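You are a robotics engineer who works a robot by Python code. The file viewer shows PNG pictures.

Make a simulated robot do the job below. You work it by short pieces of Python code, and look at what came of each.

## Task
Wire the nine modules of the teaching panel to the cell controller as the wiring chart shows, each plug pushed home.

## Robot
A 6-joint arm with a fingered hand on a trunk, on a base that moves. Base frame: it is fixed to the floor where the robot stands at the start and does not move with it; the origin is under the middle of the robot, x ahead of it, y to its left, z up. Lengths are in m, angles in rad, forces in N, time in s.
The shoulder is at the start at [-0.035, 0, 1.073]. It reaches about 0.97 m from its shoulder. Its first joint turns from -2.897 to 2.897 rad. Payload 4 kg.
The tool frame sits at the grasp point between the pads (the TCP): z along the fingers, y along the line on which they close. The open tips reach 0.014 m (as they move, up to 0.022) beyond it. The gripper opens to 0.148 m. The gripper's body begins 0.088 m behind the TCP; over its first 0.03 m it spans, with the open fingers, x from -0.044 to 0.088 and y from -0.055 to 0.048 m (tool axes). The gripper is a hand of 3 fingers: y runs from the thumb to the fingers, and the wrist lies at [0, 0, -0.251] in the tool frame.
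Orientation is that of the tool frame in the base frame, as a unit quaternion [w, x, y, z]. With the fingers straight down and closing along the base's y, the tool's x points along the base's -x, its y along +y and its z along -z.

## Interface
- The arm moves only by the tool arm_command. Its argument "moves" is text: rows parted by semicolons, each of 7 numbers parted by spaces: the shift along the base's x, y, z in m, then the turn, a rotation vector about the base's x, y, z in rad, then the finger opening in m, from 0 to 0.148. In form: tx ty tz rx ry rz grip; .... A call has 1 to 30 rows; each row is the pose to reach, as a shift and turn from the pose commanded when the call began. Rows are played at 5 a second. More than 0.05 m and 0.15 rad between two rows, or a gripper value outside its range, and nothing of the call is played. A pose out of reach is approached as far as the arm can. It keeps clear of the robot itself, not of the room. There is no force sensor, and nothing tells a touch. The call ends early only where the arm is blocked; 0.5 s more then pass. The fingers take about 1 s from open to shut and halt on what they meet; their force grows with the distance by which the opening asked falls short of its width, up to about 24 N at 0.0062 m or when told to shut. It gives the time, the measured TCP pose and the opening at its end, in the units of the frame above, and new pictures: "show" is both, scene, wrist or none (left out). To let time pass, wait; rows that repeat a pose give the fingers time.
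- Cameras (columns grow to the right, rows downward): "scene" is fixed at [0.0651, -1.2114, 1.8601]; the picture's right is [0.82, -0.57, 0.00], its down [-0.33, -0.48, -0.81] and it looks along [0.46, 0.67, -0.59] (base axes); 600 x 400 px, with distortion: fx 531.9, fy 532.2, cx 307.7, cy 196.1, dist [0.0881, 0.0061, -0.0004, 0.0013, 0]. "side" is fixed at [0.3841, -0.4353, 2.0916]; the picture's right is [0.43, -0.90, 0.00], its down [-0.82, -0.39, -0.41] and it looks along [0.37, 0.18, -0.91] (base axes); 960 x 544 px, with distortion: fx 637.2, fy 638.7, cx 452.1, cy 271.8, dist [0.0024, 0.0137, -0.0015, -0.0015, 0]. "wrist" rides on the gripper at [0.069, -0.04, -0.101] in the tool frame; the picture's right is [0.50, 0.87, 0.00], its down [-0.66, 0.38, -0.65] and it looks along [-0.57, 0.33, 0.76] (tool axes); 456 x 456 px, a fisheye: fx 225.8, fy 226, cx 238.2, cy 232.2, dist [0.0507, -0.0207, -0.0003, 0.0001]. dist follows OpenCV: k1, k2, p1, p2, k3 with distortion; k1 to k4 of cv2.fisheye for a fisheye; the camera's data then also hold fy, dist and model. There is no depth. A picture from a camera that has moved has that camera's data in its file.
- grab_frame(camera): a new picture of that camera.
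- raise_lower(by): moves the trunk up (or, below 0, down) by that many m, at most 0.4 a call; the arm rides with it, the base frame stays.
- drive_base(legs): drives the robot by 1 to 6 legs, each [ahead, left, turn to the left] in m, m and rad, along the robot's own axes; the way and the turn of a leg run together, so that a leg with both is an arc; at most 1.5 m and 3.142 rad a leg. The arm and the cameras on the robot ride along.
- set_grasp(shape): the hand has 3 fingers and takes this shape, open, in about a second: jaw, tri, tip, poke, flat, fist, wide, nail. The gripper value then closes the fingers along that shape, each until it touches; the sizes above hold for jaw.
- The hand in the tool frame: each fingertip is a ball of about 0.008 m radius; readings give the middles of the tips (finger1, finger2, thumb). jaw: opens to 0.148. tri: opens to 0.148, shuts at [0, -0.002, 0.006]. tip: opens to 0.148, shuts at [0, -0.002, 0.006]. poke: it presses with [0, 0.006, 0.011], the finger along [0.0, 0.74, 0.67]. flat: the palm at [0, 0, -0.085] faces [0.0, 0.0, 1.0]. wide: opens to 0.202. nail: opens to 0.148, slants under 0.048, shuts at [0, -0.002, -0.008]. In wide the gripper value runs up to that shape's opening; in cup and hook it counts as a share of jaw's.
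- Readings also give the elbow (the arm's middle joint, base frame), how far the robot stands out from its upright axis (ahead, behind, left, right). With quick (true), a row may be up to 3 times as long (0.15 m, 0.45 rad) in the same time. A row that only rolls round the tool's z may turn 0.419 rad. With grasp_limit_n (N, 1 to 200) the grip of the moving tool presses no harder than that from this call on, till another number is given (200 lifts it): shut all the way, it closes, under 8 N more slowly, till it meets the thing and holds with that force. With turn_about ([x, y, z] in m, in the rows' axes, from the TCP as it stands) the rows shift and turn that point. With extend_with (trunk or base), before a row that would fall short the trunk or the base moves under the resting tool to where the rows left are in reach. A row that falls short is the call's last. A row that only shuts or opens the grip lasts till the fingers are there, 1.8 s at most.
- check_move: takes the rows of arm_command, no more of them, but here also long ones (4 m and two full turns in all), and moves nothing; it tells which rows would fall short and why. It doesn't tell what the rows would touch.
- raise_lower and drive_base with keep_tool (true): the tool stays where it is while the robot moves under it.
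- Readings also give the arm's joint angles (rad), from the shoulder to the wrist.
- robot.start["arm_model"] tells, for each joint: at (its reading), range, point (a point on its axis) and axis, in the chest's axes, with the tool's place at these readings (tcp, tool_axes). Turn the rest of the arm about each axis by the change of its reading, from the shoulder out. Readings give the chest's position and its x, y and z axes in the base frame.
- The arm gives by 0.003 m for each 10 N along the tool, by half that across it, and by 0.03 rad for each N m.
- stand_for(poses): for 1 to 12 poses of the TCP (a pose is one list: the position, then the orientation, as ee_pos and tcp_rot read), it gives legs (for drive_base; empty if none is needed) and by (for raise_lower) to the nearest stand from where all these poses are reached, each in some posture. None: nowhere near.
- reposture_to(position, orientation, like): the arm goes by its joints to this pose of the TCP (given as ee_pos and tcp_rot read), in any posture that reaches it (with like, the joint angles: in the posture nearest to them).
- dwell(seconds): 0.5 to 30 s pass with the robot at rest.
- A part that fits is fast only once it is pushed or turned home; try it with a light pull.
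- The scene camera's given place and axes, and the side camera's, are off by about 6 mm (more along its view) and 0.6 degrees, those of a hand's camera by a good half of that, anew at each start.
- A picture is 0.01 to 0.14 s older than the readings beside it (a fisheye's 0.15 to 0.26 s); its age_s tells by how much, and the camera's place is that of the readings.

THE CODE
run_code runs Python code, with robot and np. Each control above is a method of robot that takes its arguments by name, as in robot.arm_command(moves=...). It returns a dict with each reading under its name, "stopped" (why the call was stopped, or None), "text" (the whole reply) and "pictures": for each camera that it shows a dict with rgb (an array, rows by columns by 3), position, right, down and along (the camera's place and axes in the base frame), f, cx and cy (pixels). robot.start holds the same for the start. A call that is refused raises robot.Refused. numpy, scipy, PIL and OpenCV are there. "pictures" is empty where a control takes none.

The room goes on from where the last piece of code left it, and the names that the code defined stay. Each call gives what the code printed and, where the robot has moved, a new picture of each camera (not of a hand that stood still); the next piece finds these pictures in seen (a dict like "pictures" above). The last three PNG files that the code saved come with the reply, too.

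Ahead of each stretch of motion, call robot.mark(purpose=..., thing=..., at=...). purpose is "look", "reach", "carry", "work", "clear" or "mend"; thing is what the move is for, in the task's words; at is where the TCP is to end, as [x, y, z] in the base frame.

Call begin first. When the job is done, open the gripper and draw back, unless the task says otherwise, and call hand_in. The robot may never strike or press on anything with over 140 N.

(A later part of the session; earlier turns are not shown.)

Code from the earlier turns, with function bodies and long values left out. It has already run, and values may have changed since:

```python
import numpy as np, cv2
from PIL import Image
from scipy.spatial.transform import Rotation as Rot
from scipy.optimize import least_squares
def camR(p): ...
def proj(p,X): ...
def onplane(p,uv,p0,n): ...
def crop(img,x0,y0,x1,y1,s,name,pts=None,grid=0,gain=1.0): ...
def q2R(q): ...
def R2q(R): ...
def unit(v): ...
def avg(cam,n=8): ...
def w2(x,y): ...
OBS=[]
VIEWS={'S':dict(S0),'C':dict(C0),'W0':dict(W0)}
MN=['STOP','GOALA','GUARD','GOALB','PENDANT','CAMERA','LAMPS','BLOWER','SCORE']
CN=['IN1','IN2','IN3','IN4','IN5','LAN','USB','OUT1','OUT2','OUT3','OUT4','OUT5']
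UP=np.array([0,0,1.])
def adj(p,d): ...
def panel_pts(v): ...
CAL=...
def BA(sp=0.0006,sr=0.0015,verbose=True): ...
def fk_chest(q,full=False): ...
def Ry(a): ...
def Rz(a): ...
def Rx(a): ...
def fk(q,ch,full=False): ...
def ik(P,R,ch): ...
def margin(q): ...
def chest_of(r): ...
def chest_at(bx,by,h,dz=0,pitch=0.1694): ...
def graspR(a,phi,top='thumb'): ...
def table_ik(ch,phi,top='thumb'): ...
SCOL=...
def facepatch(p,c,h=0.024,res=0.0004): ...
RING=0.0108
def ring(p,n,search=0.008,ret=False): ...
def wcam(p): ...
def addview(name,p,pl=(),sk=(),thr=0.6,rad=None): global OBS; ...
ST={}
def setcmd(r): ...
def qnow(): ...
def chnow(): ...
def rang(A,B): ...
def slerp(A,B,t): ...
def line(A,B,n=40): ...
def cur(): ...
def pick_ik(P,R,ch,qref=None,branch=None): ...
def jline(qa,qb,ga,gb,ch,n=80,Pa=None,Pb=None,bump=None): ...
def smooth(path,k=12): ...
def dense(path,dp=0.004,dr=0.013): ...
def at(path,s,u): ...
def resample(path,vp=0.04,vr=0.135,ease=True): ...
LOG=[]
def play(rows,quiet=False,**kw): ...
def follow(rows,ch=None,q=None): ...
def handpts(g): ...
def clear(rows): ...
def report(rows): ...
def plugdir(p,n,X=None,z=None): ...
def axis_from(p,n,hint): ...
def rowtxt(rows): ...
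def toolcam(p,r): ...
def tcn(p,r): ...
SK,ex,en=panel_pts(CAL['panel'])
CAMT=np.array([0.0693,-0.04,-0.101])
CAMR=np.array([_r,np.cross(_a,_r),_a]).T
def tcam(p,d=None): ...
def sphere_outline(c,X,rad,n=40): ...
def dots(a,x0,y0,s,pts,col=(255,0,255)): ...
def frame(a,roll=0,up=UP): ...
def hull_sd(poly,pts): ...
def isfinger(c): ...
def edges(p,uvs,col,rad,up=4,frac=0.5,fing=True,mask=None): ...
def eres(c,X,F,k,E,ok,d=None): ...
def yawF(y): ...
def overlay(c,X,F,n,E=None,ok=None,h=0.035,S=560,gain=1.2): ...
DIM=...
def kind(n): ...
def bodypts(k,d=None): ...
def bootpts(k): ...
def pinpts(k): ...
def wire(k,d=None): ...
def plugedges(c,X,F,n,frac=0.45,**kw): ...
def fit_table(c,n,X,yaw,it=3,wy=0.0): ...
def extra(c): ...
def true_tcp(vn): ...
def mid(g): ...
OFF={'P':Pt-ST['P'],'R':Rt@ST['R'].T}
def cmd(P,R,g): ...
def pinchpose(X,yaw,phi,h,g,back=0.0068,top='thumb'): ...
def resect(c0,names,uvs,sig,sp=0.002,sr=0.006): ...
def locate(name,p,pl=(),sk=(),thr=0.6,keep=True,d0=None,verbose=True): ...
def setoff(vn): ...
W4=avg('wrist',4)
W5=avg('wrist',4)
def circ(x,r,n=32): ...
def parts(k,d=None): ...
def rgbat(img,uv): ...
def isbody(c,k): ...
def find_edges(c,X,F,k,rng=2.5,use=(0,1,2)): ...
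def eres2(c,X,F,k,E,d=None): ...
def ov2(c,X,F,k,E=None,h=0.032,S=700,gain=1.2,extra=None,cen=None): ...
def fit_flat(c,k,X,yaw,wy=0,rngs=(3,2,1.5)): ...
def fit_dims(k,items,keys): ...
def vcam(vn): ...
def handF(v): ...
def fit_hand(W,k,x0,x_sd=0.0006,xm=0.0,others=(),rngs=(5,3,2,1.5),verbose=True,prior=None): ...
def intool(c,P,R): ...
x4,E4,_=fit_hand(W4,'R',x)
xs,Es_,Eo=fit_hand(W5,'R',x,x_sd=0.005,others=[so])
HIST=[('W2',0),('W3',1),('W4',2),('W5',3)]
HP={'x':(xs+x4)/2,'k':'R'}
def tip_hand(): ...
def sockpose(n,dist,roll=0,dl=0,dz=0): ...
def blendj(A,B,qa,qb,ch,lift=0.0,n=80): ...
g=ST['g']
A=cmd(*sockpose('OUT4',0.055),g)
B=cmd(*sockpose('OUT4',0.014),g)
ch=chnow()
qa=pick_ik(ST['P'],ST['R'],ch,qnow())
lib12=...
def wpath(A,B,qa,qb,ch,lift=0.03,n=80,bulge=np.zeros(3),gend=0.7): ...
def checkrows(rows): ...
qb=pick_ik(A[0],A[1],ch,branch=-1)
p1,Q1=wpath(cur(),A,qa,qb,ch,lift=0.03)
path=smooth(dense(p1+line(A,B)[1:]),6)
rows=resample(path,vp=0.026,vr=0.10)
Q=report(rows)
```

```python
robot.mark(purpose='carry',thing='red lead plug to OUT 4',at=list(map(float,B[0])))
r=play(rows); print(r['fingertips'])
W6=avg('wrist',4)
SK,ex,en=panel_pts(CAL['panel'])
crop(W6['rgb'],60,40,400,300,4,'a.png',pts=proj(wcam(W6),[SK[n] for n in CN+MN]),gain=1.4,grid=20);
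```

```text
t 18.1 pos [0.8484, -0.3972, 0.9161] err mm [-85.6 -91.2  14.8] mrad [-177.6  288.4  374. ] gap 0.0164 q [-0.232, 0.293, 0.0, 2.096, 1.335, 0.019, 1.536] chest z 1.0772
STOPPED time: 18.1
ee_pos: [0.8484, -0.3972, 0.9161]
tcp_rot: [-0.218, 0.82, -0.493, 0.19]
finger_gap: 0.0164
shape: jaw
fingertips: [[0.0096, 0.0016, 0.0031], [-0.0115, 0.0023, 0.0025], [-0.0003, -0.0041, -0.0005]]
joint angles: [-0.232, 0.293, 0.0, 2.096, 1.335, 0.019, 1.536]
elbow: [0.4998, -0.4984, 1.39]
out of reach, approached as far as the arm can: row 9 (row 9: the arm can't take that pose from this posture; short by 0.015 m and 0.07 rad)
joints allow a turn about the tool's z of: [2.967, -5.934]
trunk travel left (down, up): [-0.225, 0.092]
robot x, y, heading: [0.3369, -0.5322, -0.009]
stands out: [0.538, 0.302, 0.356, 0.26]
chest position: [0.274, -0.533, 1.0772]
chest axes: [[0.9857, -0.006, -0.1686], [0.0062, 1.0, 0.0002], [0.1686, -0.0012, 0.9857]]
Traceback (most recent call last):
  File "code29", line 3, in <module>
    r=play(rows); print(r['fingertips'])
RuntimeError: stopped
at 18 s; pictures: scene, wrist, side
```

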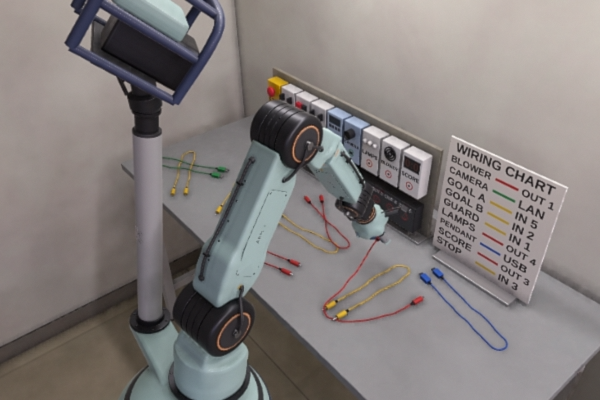

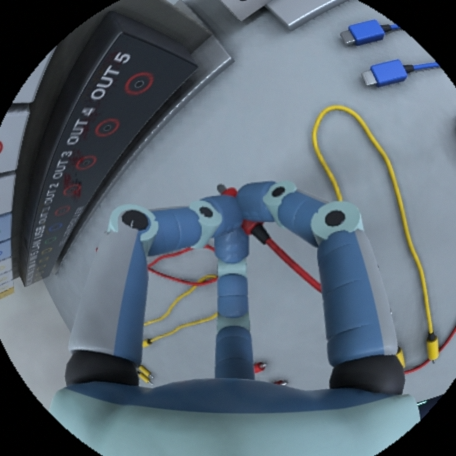

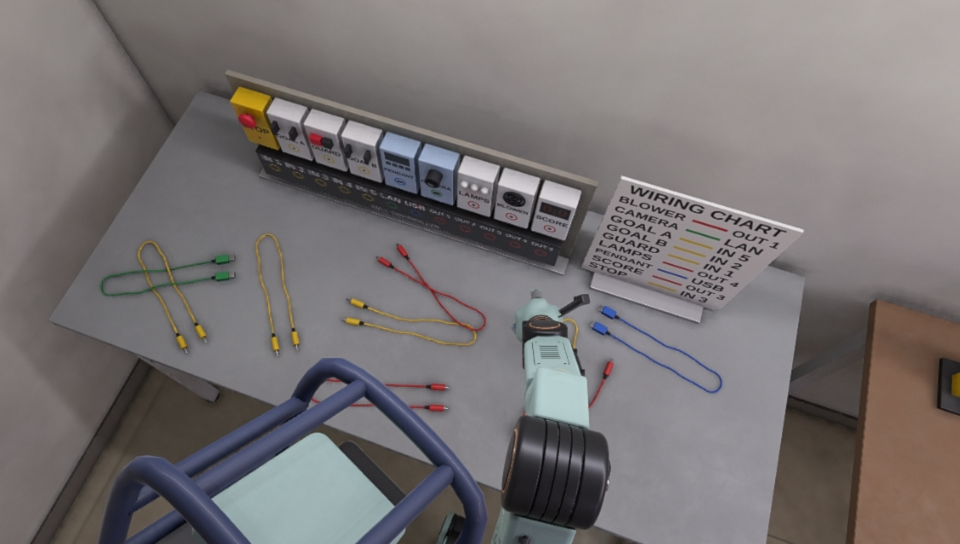

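```python
r=ST['r']; g=ST['g']; setcmd(r); ST['g']=g
W6=avg('wrist',4); c=locate('W6',W6,[],['OUT5','OUT4','OUT3','OUT2'],keep=False)
x,E,_=fit_hand(W6,'R',HP['x'])
ch=chnow(); qb=pick_ik(A[0],A[1],ch,branch=-1)
p=jline(qnow(),qb,g,g,ch,12); print(np.array([q[0] for q in p])); print(clear(p).min(0))
def repost(P,R,q):
    r=robot.reposture_to(position=list(map(float,P)),orientation=list(map(float,R2q(R))),like=list(map(float,q)))
    ST['P'],ST['R'],ST['r']=P.copy(),R.copy(),r
    LOG.append((ST['P'].copy(),ST['R'].copy(),ST['g'],{k:v for k,v in r.items() if k!='pictures'}))
    print('repost t',r['time'],'err mm',np.round((np.array(r['ee_pos'])-P)*1000,1),'mrad',np.round(Rot.from_matrix(q2R(r['tcp_rot'])@R.T).as_rotvec()*1000,1),'q',r['joint angles'],r['stopped'],'chest z',r['chest position'][2]); return r
```

```text
W6 d [ 0.0009 -0.0009  0.0002  0.001  -0.0003  0.0032] sd [0.0008 0.0013 0.001  0.005  0.0035 0.0045] {'OUT5': [0.0, 0.0], 'OUT4': [-0.0, -0.1], 'OUT3': [-0.0, 0.0]}
centre [-1.05  2.92 11.97] pitch/yaw/roll [38.6  3.9  0. ] sd [0.41 0.31 0.66 1.02 0.68 0.06] tip [ -2.56 -11.08  29.49] n 80 [] med 0.16
[[ 0.8482 -0.3989  0.9157]
 [ 0.8506 -0.3964  0.9095]
 [ 0.8537 -0.3932  0.9044]
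 [ 0.8574 -0.389   0.9004]
 [ 0.8617 -0.3838  0.8975]
 [ 0.8663 -0.3774  0.8955]
 [ 0.8711 -0.3698  0.8945]
 [ 0.8761 -0.3607  0.8943]
 [ 0.8809 -0.3503  0.895 ]
 [ 0.8855 -0.3383  0.8964]
 [ 0.8897 -0.3249  0.8986]
 [ 0.8932 -0.31    0.9013]]
[0.0535 0.06   0.1466 0.9095]
at 18 s; pictures: none, as the robot has not moved
```

```python
robot.mark(purpose='carry',thing='red lead plug to OUT 4',at=list(map(float,B[0])))
r=repost(A[0],A[1],qb)
assert r['joint angles'][5]<0
r=play(resample(line(cur(),B),vp=0.016)); print(r['fingertips'])
W7=avg('wrist',4)
SK,ex,en=panel_pts(CAL['panel'])
crop(W7['rgb'],60,40,400,300,4,'a.png',pts=proj(wcam(W7),[SK[n] for n in CN+MN]),gain=1.4,grid=20);
```

```text
Traceback (most recent call last):
  File "code31", line 3, in <module>
    r=repost(A[0],A[1],qb)
  File "code30", line 8, in repost
    r=robot.reposture_to(position=list(map(float,P)),orientation=list(map(float,R2q(R))),like=list(map(float,q)))
Refused: it found no way there; nothing moved
at 18 s; pictures: scene, wrist, side
```

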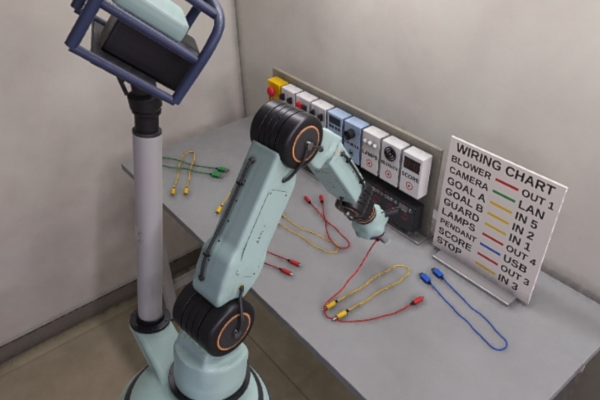

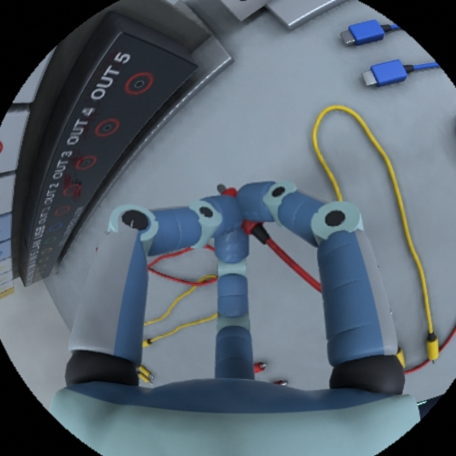

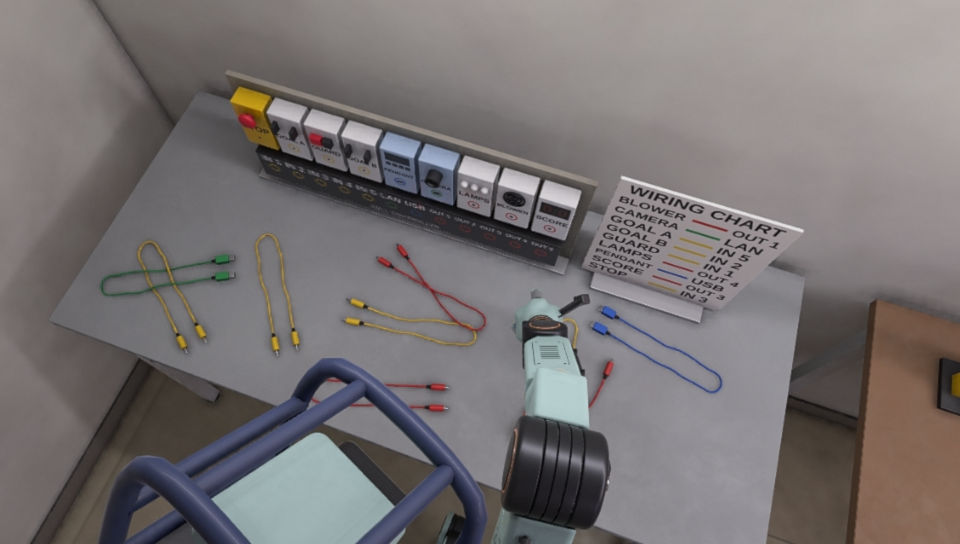

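```python
q=qnow()
for qq in ([q[0],q[1],0,q[3],q[4],-0.15,q[6]],[q[0],q[1],0,q[3],q[4],-0.5,q[6]],[q[0],q[1],0,q[3],0.0,-0.5,2.0],[q[0],q[1],0,q[3],0.1,-1.0,2.7],qb):
    p=jline(q,np.array(qq),g,g,ch,11)[1:]
    print(np.round(qq,2),'| path:',checkrows(p),'| direct:',checkrows(p[-1:]))
print(robot.stand_for(poses=[list(map(float,A[0]))+list(map(float,R2q(A[1])))])['text'])
import inspect
print([m for m in dir(robot) if not m.startswith('_')])
```

```text
[-0.23  0.29  0.    2.1   1.34 -0.15  1.54] | path: every row is in reach | direct: every row is in reach
[-0.23  0.29  0.    2.1   1.34 -0.5   1.54] | path: every row is in reach | direct: every row is in reach
[-0.23  0.29  0.    2.1   0.   -0.5   2.  ] | path: every row is in reach | direct: would fall short: row 1 (row 1: the arm can't take that pose from this posture; short by 0.123 m and 0.977 rad; another posture of the arm reaches the last pose; with extend_with the robot looks for a place from which the rows are in reach)
[-0.23  0.29  0.    2.1   0.1  -1.    2.7 ] | path: every row is in reach | direct: would fall short: row 1 (row 1: the arm can't take that pose from this posture; short by 0.24 m and 0.995 rad; another posture of the arm reaches the last pose; with extend_with the robot looks for a place from which the rows are in reach)
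[-0.5   0.5   0.    2.03  0.78 -0.55  2.64] | path: every row is in reach | direct: would fall short: row 1 (row 1: the arm can't take that pose from this posture; short by 0.098 m and 0.506 rad; another posture of the arm reaches the last pose; with extend_with the robot looks for a place from which the rows are in reach)
legs: []
by: 0.0
['Refused', 'start']
at 18 s; pictures: scene, wrist, side
```

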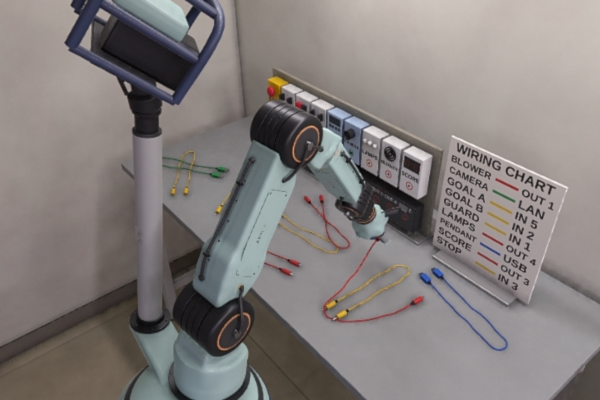

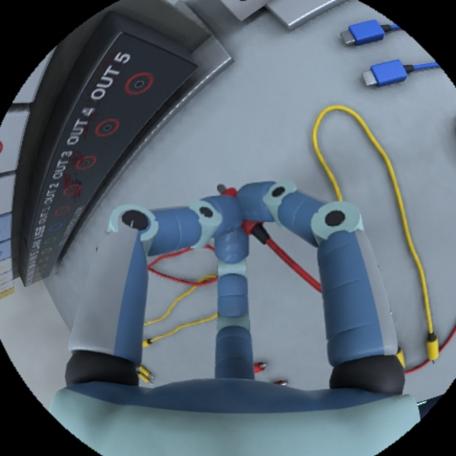

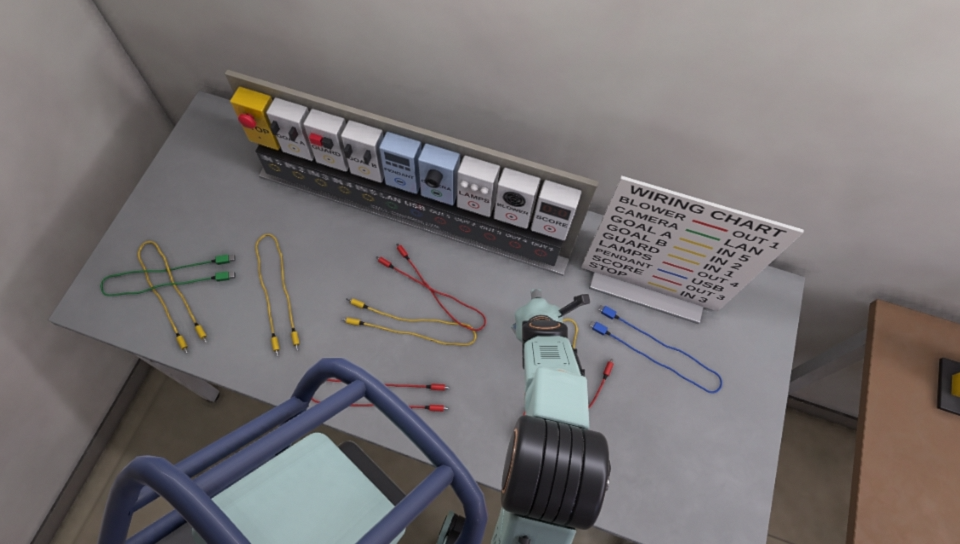

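```python
c=robot.check_move(moves='0 0 0 0 0 0 0.012'); print(c['text'])
print([ (ST['P']+ST['R']@np.array(f)).round(4) for f in r['fingertips']])
print('row 9 would give',[ (rows[8][0]+rows[8][1]@np.array(f)).round(4) for f in r['fingertips']])
c=robot.check_move(moves='0 0 0 0 0 0 0.012',turn_about=[0,0,0.3]) ; print(c['text'])
print(fk(qnow(),chnow()),ST['P'],ST['R'])
```

```text
every row is in reach
fingertips at the last pose, as now bent (base frame): [[0.854, -0.406, 0.915], [0.844, -0.388, 0.913], [0.852, -0.395, 0.92]]
[array([ 0.8531, -0.4059,  0.9136]), array([ 0.843 , -0.3875,  0.9117]), array([ 0.851 , -0.3953,  0.9187])]
row 9 would give [array([ 0.8598, -0.3947,  0.9148]), array([ 0.851 , -0.3756,  0.9126]), array([ 0.8582, -0.384 ,  0.9199])]
every row is in reach
fingertips at the last pose, as now bent (base frame): [[0.854, -0.406, 0.915], [0.844, -0.388, 0.913], [0.852, -0.395, 0.92]]
(array([ 0.8482, -0.3989,  0.9157]), array([[ 0.4409, -0.7274,  0.5258],
       [-0.8925, -0.4172,  0.1713],
       [ 0.0948, -0.5448, -0.8332]])) [ 0.8484 -0.3972  0.9161] [[ 0.4412 -0.7264  0.527 ]
 [-0.8922 -0.4183  0.1703]
 [ 0.0967 -0.5454 -0.8326]]
at 18 s; pictures: scene, wrist, side
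```

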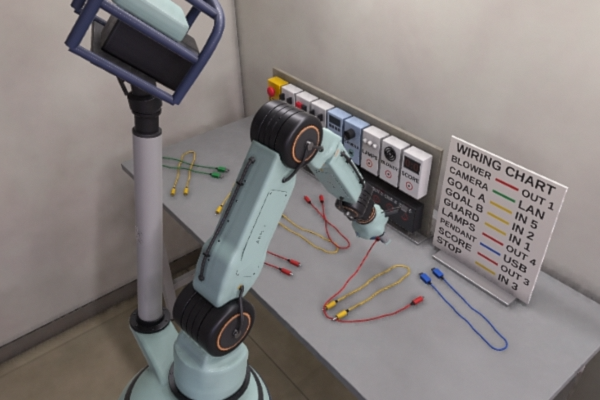

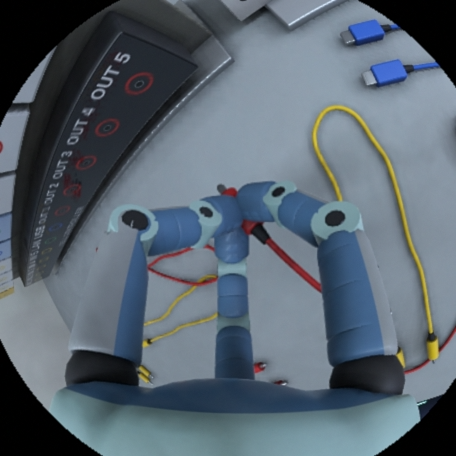

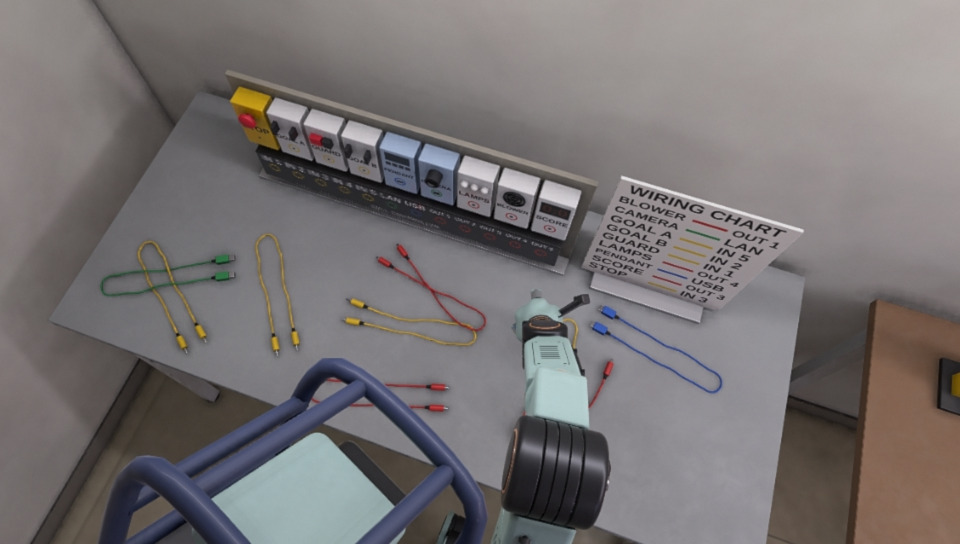

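```python
q=qnow(); ch=chnow(); P0,R0=fk(q,ch); ST['P'],ST['R']=P0.copy(),R0.copy()
q1=q.copy(); q1[5]-=0.14; q1[0]-=0.05
P1,R1=fk(q1,ch); first=(P1,R1,g); print(P1-P0,rang(R1,R0))
p1,Q1=wpath(first,A,q1,qb,ch,lift=0.008)
path=smooth(dense(p1+line(A,B)[1:]),6)
rows=[first]+resample(path,vp=0.022,vr=0.09,ease=False)
Q=report(rows); print(Q.round(2)); print(checkrows(rows))
robot.mark(purpose='carry',thing='red lead plug to OUT 4',at=list(map(float,B[0])))
r=play(rows); print(r['fingertips'])
W7=avg('wrist',4)
SK,ex,en=panel_pts(CAL['panel'])
crop(W7['rgb'],60,40,400,300,4,'a.png',pts=proj(wcam(W7),[SK[n] for n in CN+MN]),gain=1.4,grid=20);
```

```text
[ 0.0075 -0.0035  0.0057] 0.11310637437864628
rows 9 clear table/panel/chart/wall [0.062 0.019 0.134 0.909]
 margin 0.39 max dq [0.06 0.04 0.   0.07 0.11 0.14 0.21] end q [-0.47  0.56  0.    1.89  0.84 -0.48  2.55]
[[-0.28  0.29  0.    2.1   1.34 -0.12  1.54]
 [-0.34  0.32  0.    2.08  1.23 -0.2   1.75]
 [-0.38  0.34  0.    2.07  1.13 -0.28  1.94]
 [-0.42  0.38  0.    2.06  1.04 -0.35  2.12]
 [-0.45  0.41  0.    2.05  0.95 -0.42  2.3 ]
 [-0.48  0.45  0.    2.04  0.87 -0.48  2.47]
 [-0.5   0.49  0.    2.02  0.8  -0.54  2.62]
 [-0.48  0.53  0.    1.96  0.81 -0.52  2.6 ]
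 [-0.47  0.56  0.    1.89  0.84 -0.48  2.55]]
every row is in reach
t 20.4 pos [0.9357, -0.3056, 0.9022] err mm [1.7 0.4 0.9] mrad [-0.5 -0.4 -3.2] gap 0.0158 q [-0.468, 0.557, 0.0, 1.883, 0.85, -0.483, 2.541] chest z 1.0772
[[0.0096, 0.0016, 0.0031], [-0.0117, 0.0022, 0.0024], [-0.0003, -0.0041, -0.0005]]
at 21 s; pictures: scene, wrist, side, a.png
```

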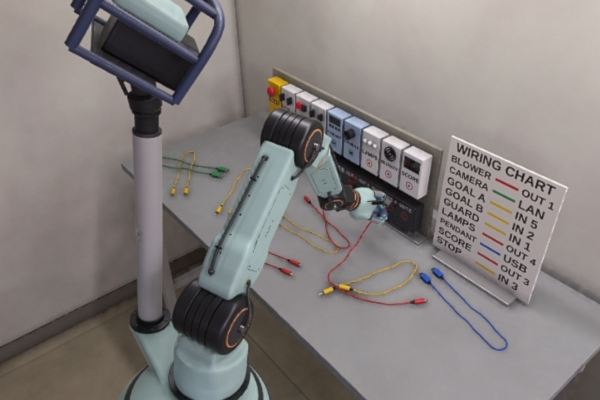

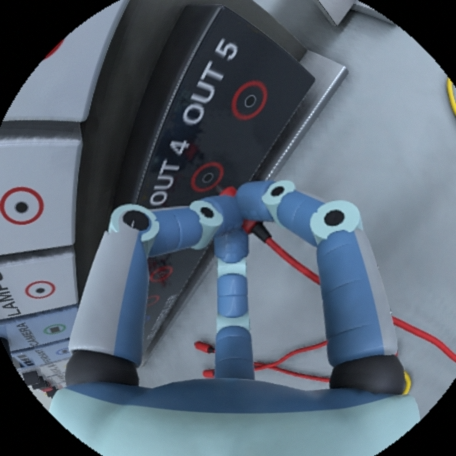

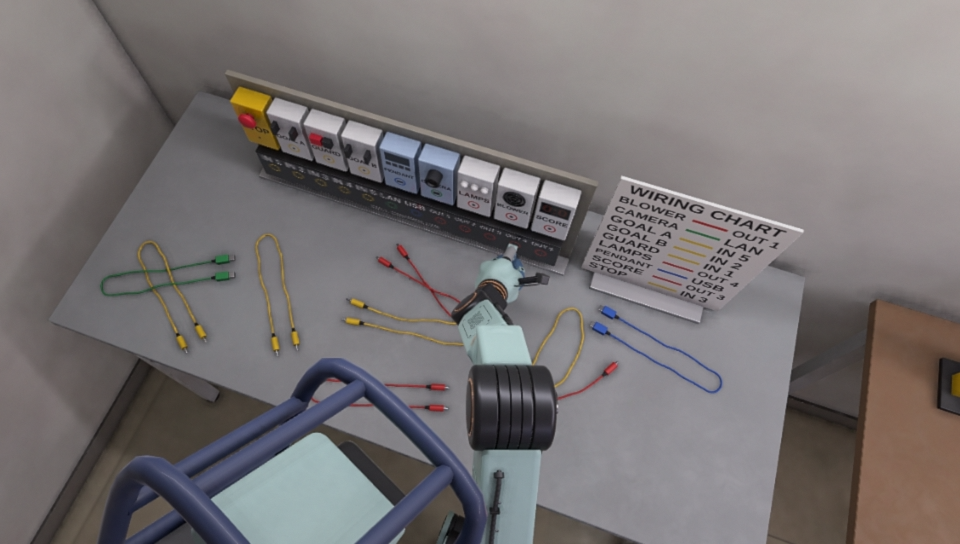

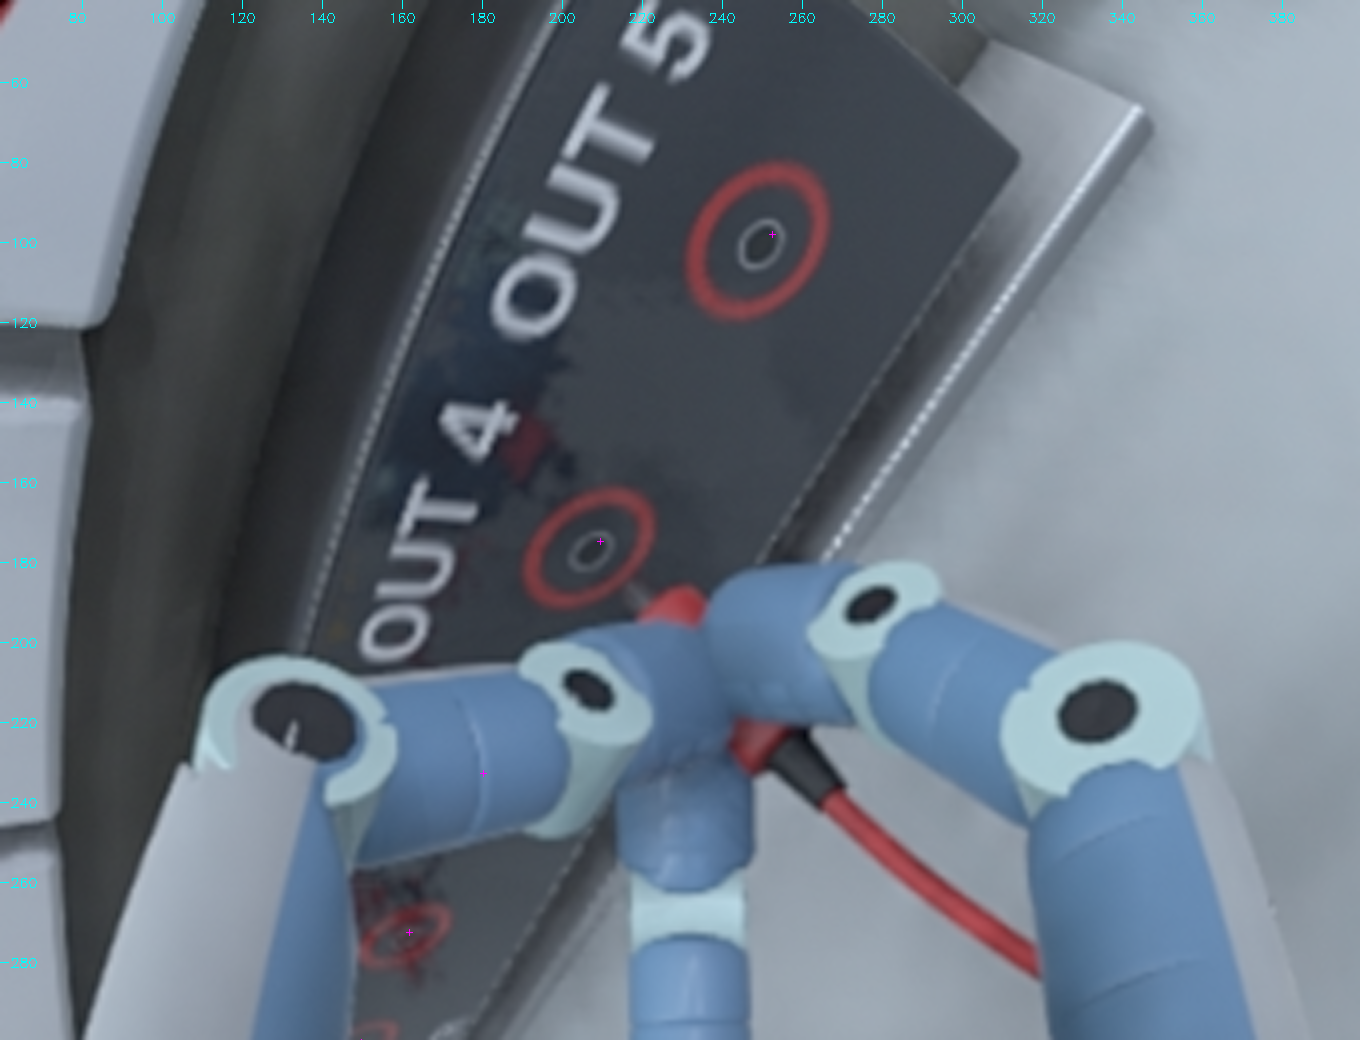

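```python
lib13='''
def ringpts(c,n,rng=0.003,N=48):
    SK,ex,en=panel_pts(CAL['panel']); t=np.linspace(0,2*np.pi,N,endpoint=False); u=np.cos(t)[:,None]*ex+np.sin(t)[:,None]*UP
    rr=np.arange(RING-rng-0.003,RING+rng+0.003,0.0001); X=SK[n]+u[:,None]*rr[None,:,None]; uv=proj(c,X.reshape(-1,3)).reshape(N,-1,2)
    prof=rgbat(c['rgb'].astype(np.float32),uv); col=SCOL[n]; out=[]
    r,g,b=prof[...,0],prof[...,1],prof[...,2]
    sc={'r':r-(g+b)/2,'y':(r+g)/2-b,'g':g-(r+b)/2,'b':b-(r+g)/2}[col]
    for i in range(N):
        if (uv[i]<2).any() or (uv[i]>np.array(c['rgb'].shape[1::-1])-3).any(): continue
        s=cv2.GaussianBlur(sc[i][None],(0,0),3)[0]; j=30+np.argmax(s[30:-30]); lo,hi=s[j-28],s[j+28]; h=s[j]-max(lo,hi)
        if h<8 or abs(lo-hi)>0.5*h: continue
        a,b_=prof[i,j-28],prof[i,j+28]
        if np.abs(a-b_).max()>0.25*max(a.max(),b_.max())+8: continue
        w=np.maximum(s[j-28:j+29]-np.linspace(lo,hi,57)-0.4*h,0); jc=(w*np.arange(j-28,j+29)).sum()/w.sum()
        out.append(proj(c,SK[n]+u[i]*(rr[0]+jc*0.0001))[0])
    return np.array(out).reshape(-1,2)
def ringres(c,n,E,SK,en,R=None):
    X=onplane(c,E,SK[n],en)-SK[n]; r=np.linalg.norm(X,axis=1); Xr=SK[n]+X/r[:,None]*(R or RING)
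    T=np.cross(en,X/r[:,None]); a=proj(c,Xr); tv=proj(c,Xr+T*1e-4)-a; tv/=np.linalg.norm(tv,axis=1)[:,None]
    d=E-a; return d[:,0]*tv[:,1]-d[:,1]*tv[:,0]
def visible(c,names,dmax=0.33):
    SK,ex,en=panel_pts(CAL['panel']); o=[]
    for n in names:
        u=proj(c,SK[n])[0]; v=SK[n]-c['position']
        if np.hypot(u[0]-238,u[1]-232)<250 and -10<u.min() and u.max()<466 and np.linalg.norm(v)<dmax and unit(v)@en>0.25: o.append(n)
    return o
def locate_panel(name,p,d0=None,skip=(),sp=0.003,sr=0.007,verbose=True,keep=True,dmax=0.33):
    c0=wcam(p); SK,ex,en=panel_pts(CAL['panel']); d=np.zeros(6) if d0 is None else d0
    names=[n for n in visible(c0,CN+MN,dmax) if n not in skip]
    ob=[]
    for n in names:
        u,s=ring(adj(c0,d),n,search=0.012)
        if s>0.6: ob.append((n,u))
    if ob: d,_,_=resect(c0,[o[0] for o in ob],[o[1] for o in ob],[0.7]*len(ob),sp,sr)
    for rng in (0.003,0.0015,0.001):
        Es={n:ringpts(adj(c0,d),n,rng) for n in names}; Es={n:e for n,e in Es.items() if len(e)>=8}
        def f(v):
            c=adj(c0,v); r=[]
            for n,e in Es.items():
                px=c['f']*RING/np.linalg.norm(SK[n]-c['position']); q=ringres(c,n,e,SK,en)/0.4; r.append(np.sign(q)*np.sqrt(np.log1p(q*q))*min(1,px/25))
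            return np.concatenate(r+[v/np.array([sp]*3+[sr]*3)])
        s=least_squares(f,d,x_scale=1e-3); d=s.x
    c=adj(c0,d); VIEWS[name]=dict(p); CAL[name]=d; info={}; ob=[]
    for n,e in Es.items():
        X=onplane(c,e,SK[n],en)-SK[n]; Y=np.c_[X@ex,X[:,2]]
        t=least_squares(lambda v:np.linalg.norm(Y-v[:2],axis=1)-(v[2] if len(e)>30 else RING),[0,0,RING],loss='cauchy',f_scale=0.0003,x_scale=1e-3).x
        info[n]=(len(e),*np.round(t*1000,2).tolist())
        if len(e)>=24: ob.append((name,n,proj(c,SK[n]+t[0]*ex+t[1]*UP)[0],0.25))
    if keep and len(ob)>=3: OBS[:]=[o for o in OBS if o[0]!=name]+ob
    if verbose: print(name,'sd',np.round(np.sqrt(np.diag(np.linalg.inv(s.jac.T@s.jac)))*1000,1),info)
    return c,Es
def tiperr(n,Pt,Rt):
    SK,ex,en=panel_pts(CAL['panel']); t,F=tip_hand(); d=Pt+Rt@t-SK[n]; a=Rt@F[:,0]; u=Rt@F[:,2]
    print('tip: gap %.2f right %.2f up %.2f mm | axis right %.1f up %.1f roll %.1f deg'%(-d@en*1e3,d@ex*1e3,d[2]*1e3,np.degrees(a@ex),np.degrees(a[2]),np.degrees(np.arctan2(u@ex,u[2])))); return np.array([-d@en,d@ex,d[2]])
'''
open('lib13.py','w').write(lib13); exec(lib13)
c,Es=locate_panel('W7',W7)
Pt,Rt=setoff('W7')
x,E,_=fit_hand(W7,'R',x); HP['x']=x; tiperr('OUT4',Pt,Rt)
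a_=crop(W7['rgb'],0,60,300,320,5,None,gain=1.4)
for e in Es.values(): dots(a_,0,60,5,e,(0,255,0))
Image.fromarray(a_).save('a.png')
S7=avg('side',4); C7=avg('scene',4); so=intool(adj(S7,CAL['S']),Pt,Rt); co=intool(adj(C7,CAL['C']),Pt,Rt)
Image.fromarray(np.hstack([ov2(tcam(W7),x[:3],handF(x[3:]),'R',E,S=560,gain=1.6),ov2(so,x[:3],handF(x[3:]),'R',S=560,h=0.05,gain=1.5),ov2(co,x[:3],handF(x[3:]),'R',S=560,h=0.05,gain=1.5)])).save('b.png')
```

```text
W7 sd [0.3 0.2 0.2 1.2 1.8 0.8] {'OUT1': (11, -0.29, 0.27, 10.8), 'OUT2': (19, -0.17, 0.24, 10.8), 'OUT4': (48, 0.02, 0.02, 10.77), 'OUT5': (48, 0.02, -0.01, 10.84), 'CAMERA': (17, -0.87, 0.18, 10.8), 'LAMPS': (48, -0.08, 0.03, 10.64), 'BLOWER': (36, -0.01, -0.13, 10.69)}
true-cmd mm [ 1.3 -0.9  0.3] mrad [ 0.4  1.7 -3.3]
centre [-0.85  2.8  12.47] pitch/yaw/roll [41.2  4.   0. ] sd [0.4  0.3  0.66 1.44 0.9  0.06] tip [ -2.39 -11.97  29.34] n 72 [] med 0.17
tip: gap 11.78 right 2.21 up -0.09 mm | axis right -1.9 up 2.8 roll -0.1 deg
at 21 s; pictures: a.png, b.png
```

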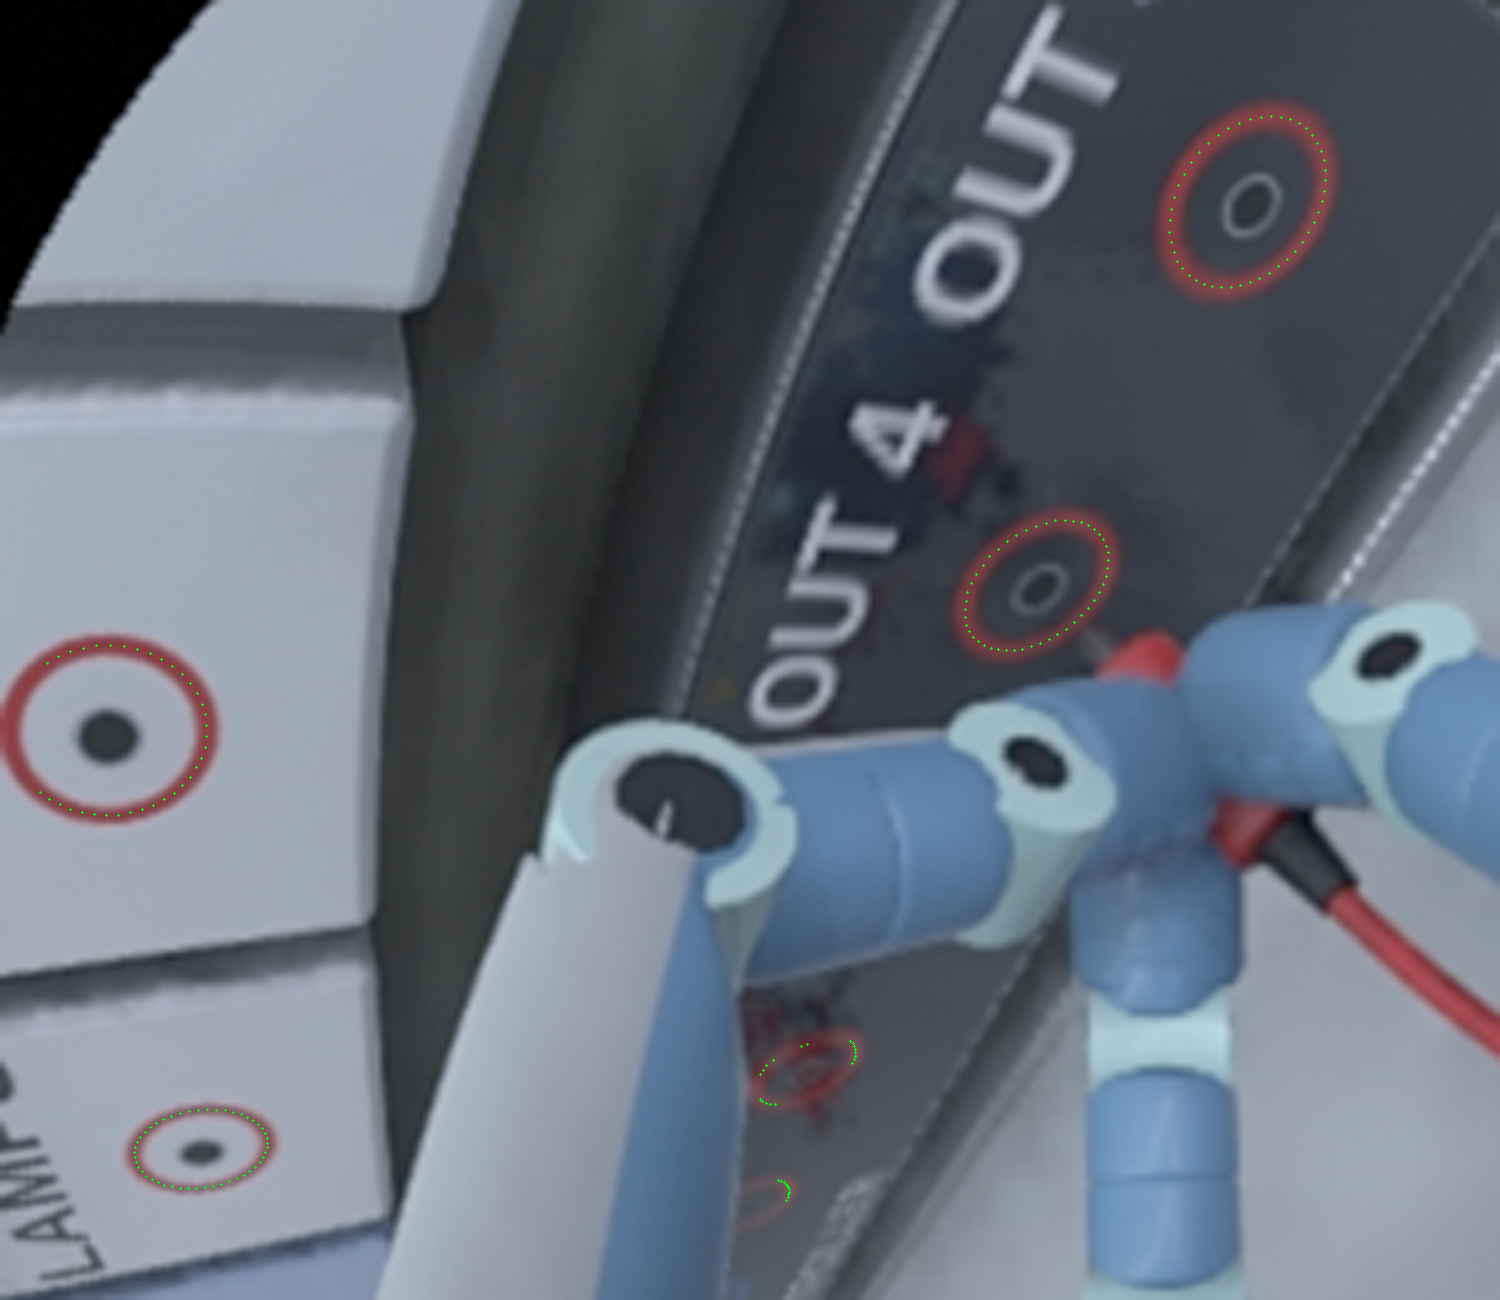

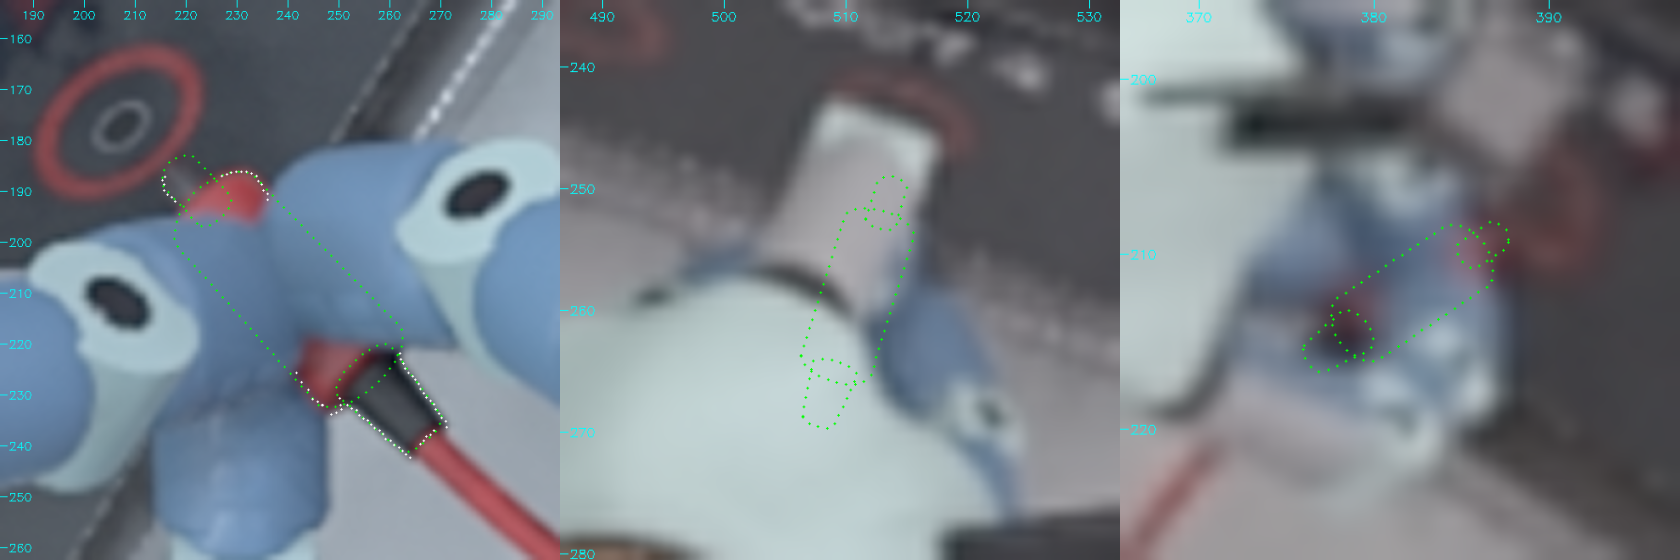

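```python
x=x.copy(); F=handF(x[3:]); ray_=unit(x[:3]-tcam(W7)['position']); x[:3]-=ray_*0.0005; HP['x']=x
B=cmd(*sockpose('OUT4',0.0035),g)
robot.mark(purpose='work',thing='red plug into OUT 4',at=list(map(float,B[0])))
r=play(resample(line(cur(),B),vp=0.004)); print(r['fingertips'])
W8=avg('wrist',4)
c,Es=locate_panel('W8',W8); Pt,Rt=setoff('W8')
tiperr('OUT4',Pt,Rt)
x2,E,_=fit_hand(W8,'R',x)
ov=ov2(tcam(W8),x[:3],handF(x[3:]),'R',E,S=900,gain=1.8,h=0.022,cen=tip_hand()[0]); Image.fromarray(ov).save('a.png')
```

```text
t 22.0 pos [0.9453, -0.2996, 0.9045] err mm [2.8 2.1 1.9] mrad [ 2.4 -6.2  1.1] gap 0.0159 q [-0.476, 0.567, 0.0, 1.813, 1.061, -0.431, 2.356] chest z 1.0772
[[0.0096, 0.0016, 0.0031], [-0.0094, 0.0012, 0.0031], [-0.0002, -0.0055, 0.0009]]
W8 sd [0.2 0.1 0.1 1.1 1.7 0.7] {'OUT1': (20, -0.09, 0.22, 10.8), 'OUT2': (21, -0.27, 0.14, 10.8), 'OUT4': (34, 0.02, 0.05, 10.77), 'OUT5': (48, 0.02, -0.01, 10.83), 'CAMERA': (9, -0.36, -0.21, 10.8), 'LAMPS': (48, -0.1, 0.06, 10.65), 'BLOWER': (34, 0.0, -0.12, 10.7)}
true-cmd mm [1.1 0.2 1.1] mrad [ 5.2 -4.2  0.3]
tip: gap 3.62 right -1.30 up 1.00 mm | axis right -0.2 up 0.4 roll 0.2 deg
centre [-0.87  2.96 13.01] pitch/yaw/roll [46.3  1.4  0. ] sd [0.33 0.26 0.54 1.01 0.63 0.06] tip [ -1.43 -13.28  28.54] n 73 [] med 0.16
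at 22 s; pictures: scene, wrist, side, a.png
```

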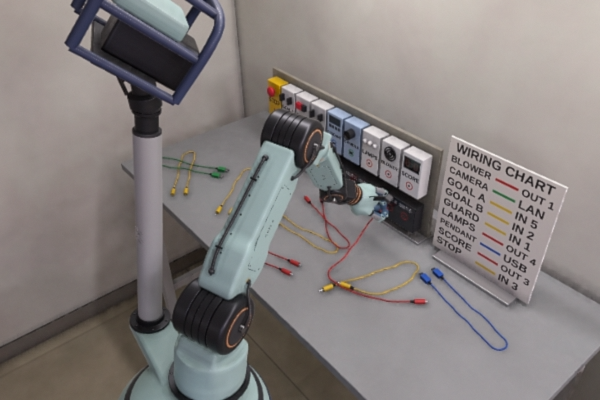

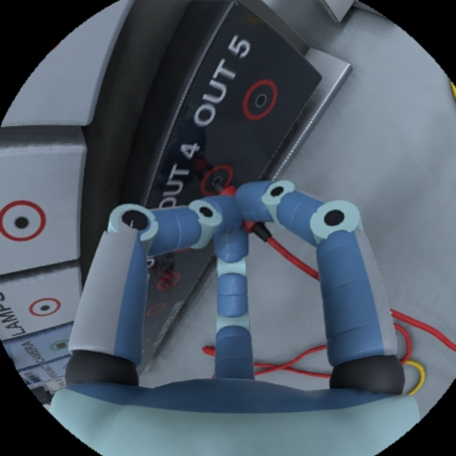

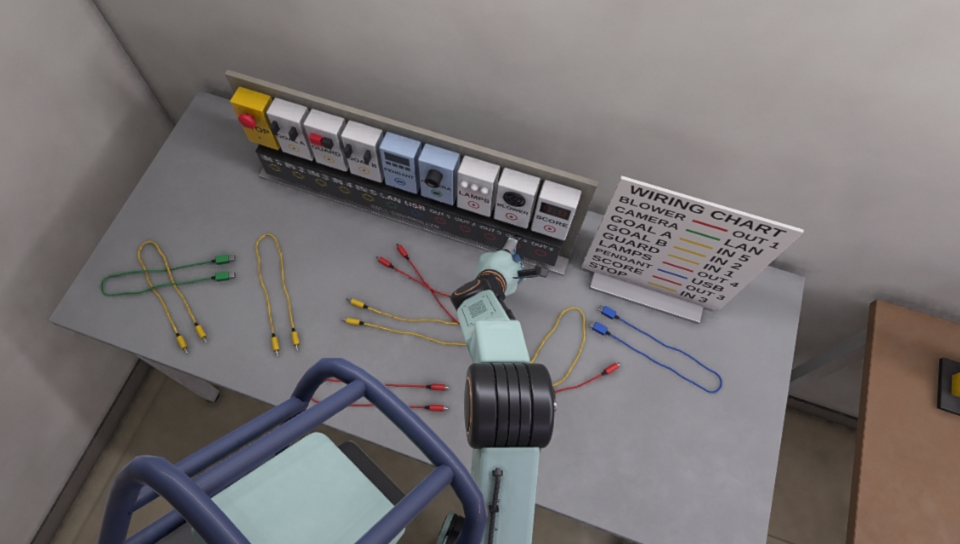

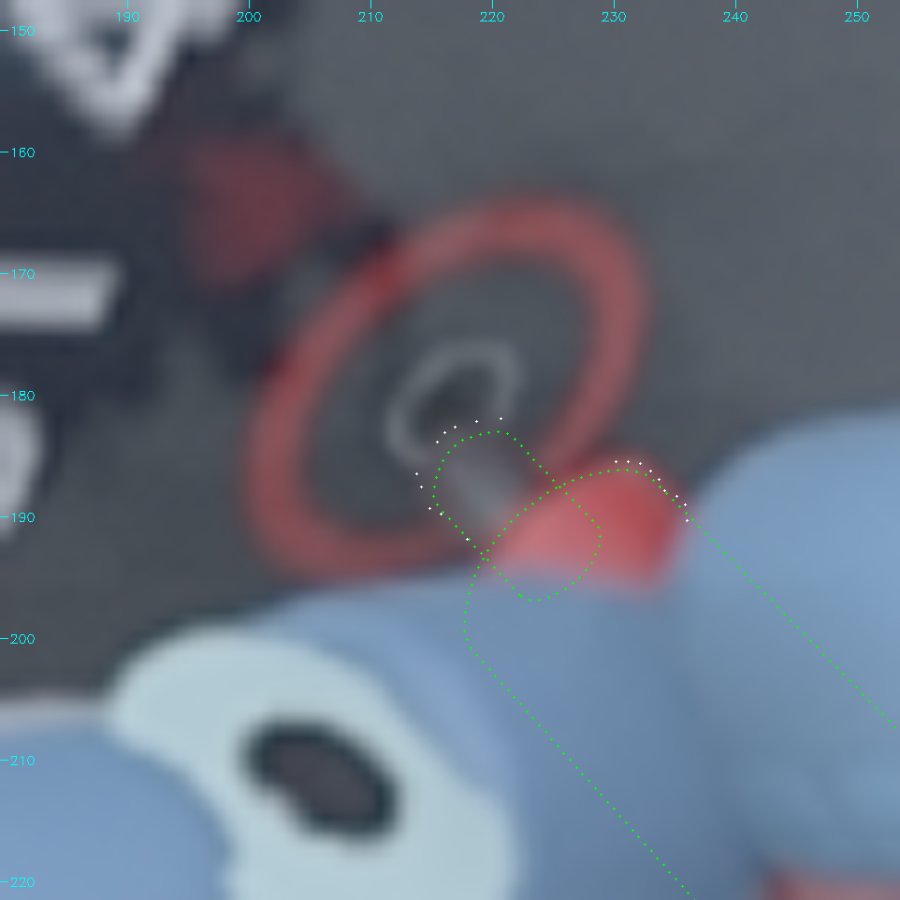

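```python
Image.fromarray(np.vstack([np.hstack([crop(W['rgb'],205,172,285,252,10,None,gain=1.5,grid=10) for W in p_]) for p_ in ((W5,W6),(W7,W8))])).save('a.png')
for W in (W4,W5,W6,W7,W8):
    xx,E,_=fit_hand(W,'R',x,x_sd=0.0003,xm=-0.0007); print('   pinch',((xx[:3]-handF(xx[3:])[:,0]*0.0057)*1000).round(2))
```

```text
centre [-0.92  2.51 10.75] pitch/yaw/roll [38.6  1.9 -0. ] sd [0.24 0.17 0.4  0.62 0.43 0.06] tip [ -1.65 -11.51  28.3 ] n 79 [] med 0.13
   pinch [-0.74  6.06  6.3 ]
centre [-1.12  2.66 11.4 ] pitch/yaw/roll [38.5  1.6  0. ] sd [0.24 0.17 0.4  0.56 0.4  0.06] tip [ -1.75 -11.31  28.99] n 74 [] med 0.19
   pinch [-0.96  6.21  6.94]
centre [-1.18  3.41 11.93] pitch/yaw/roll [41.5  2.   0. ] sd [0.24 0.19 0.4  0.82 0.54 0.06] tip [ -1.98 -11.47  28.76] n 84 [] med 0.19
   pinch [-0.98  7.18  7.66]
centre [-1.04  3.06 12.76] pitch/yaw/roll [42.5  3.1  0. ] sd [0.23 0.19 0.4  1.02 0.62 0.06] tip [ -2.25 -12.09  29.32] n 75 [] med 0.18
   pinch [-0.73  6.9   8.56]
centre [-0.94  3.05 13.08] pitch/yaw/roll [46.9  1.1  0. ] sd [0.23 0.2  0.38 0.96 0.59 0.06] tip [ -1.37 -13.34  28.45] n 76 [] med 0.17
   pinch [-0.83  7.21  9.19]
at 22 s; pictures: a.png
```

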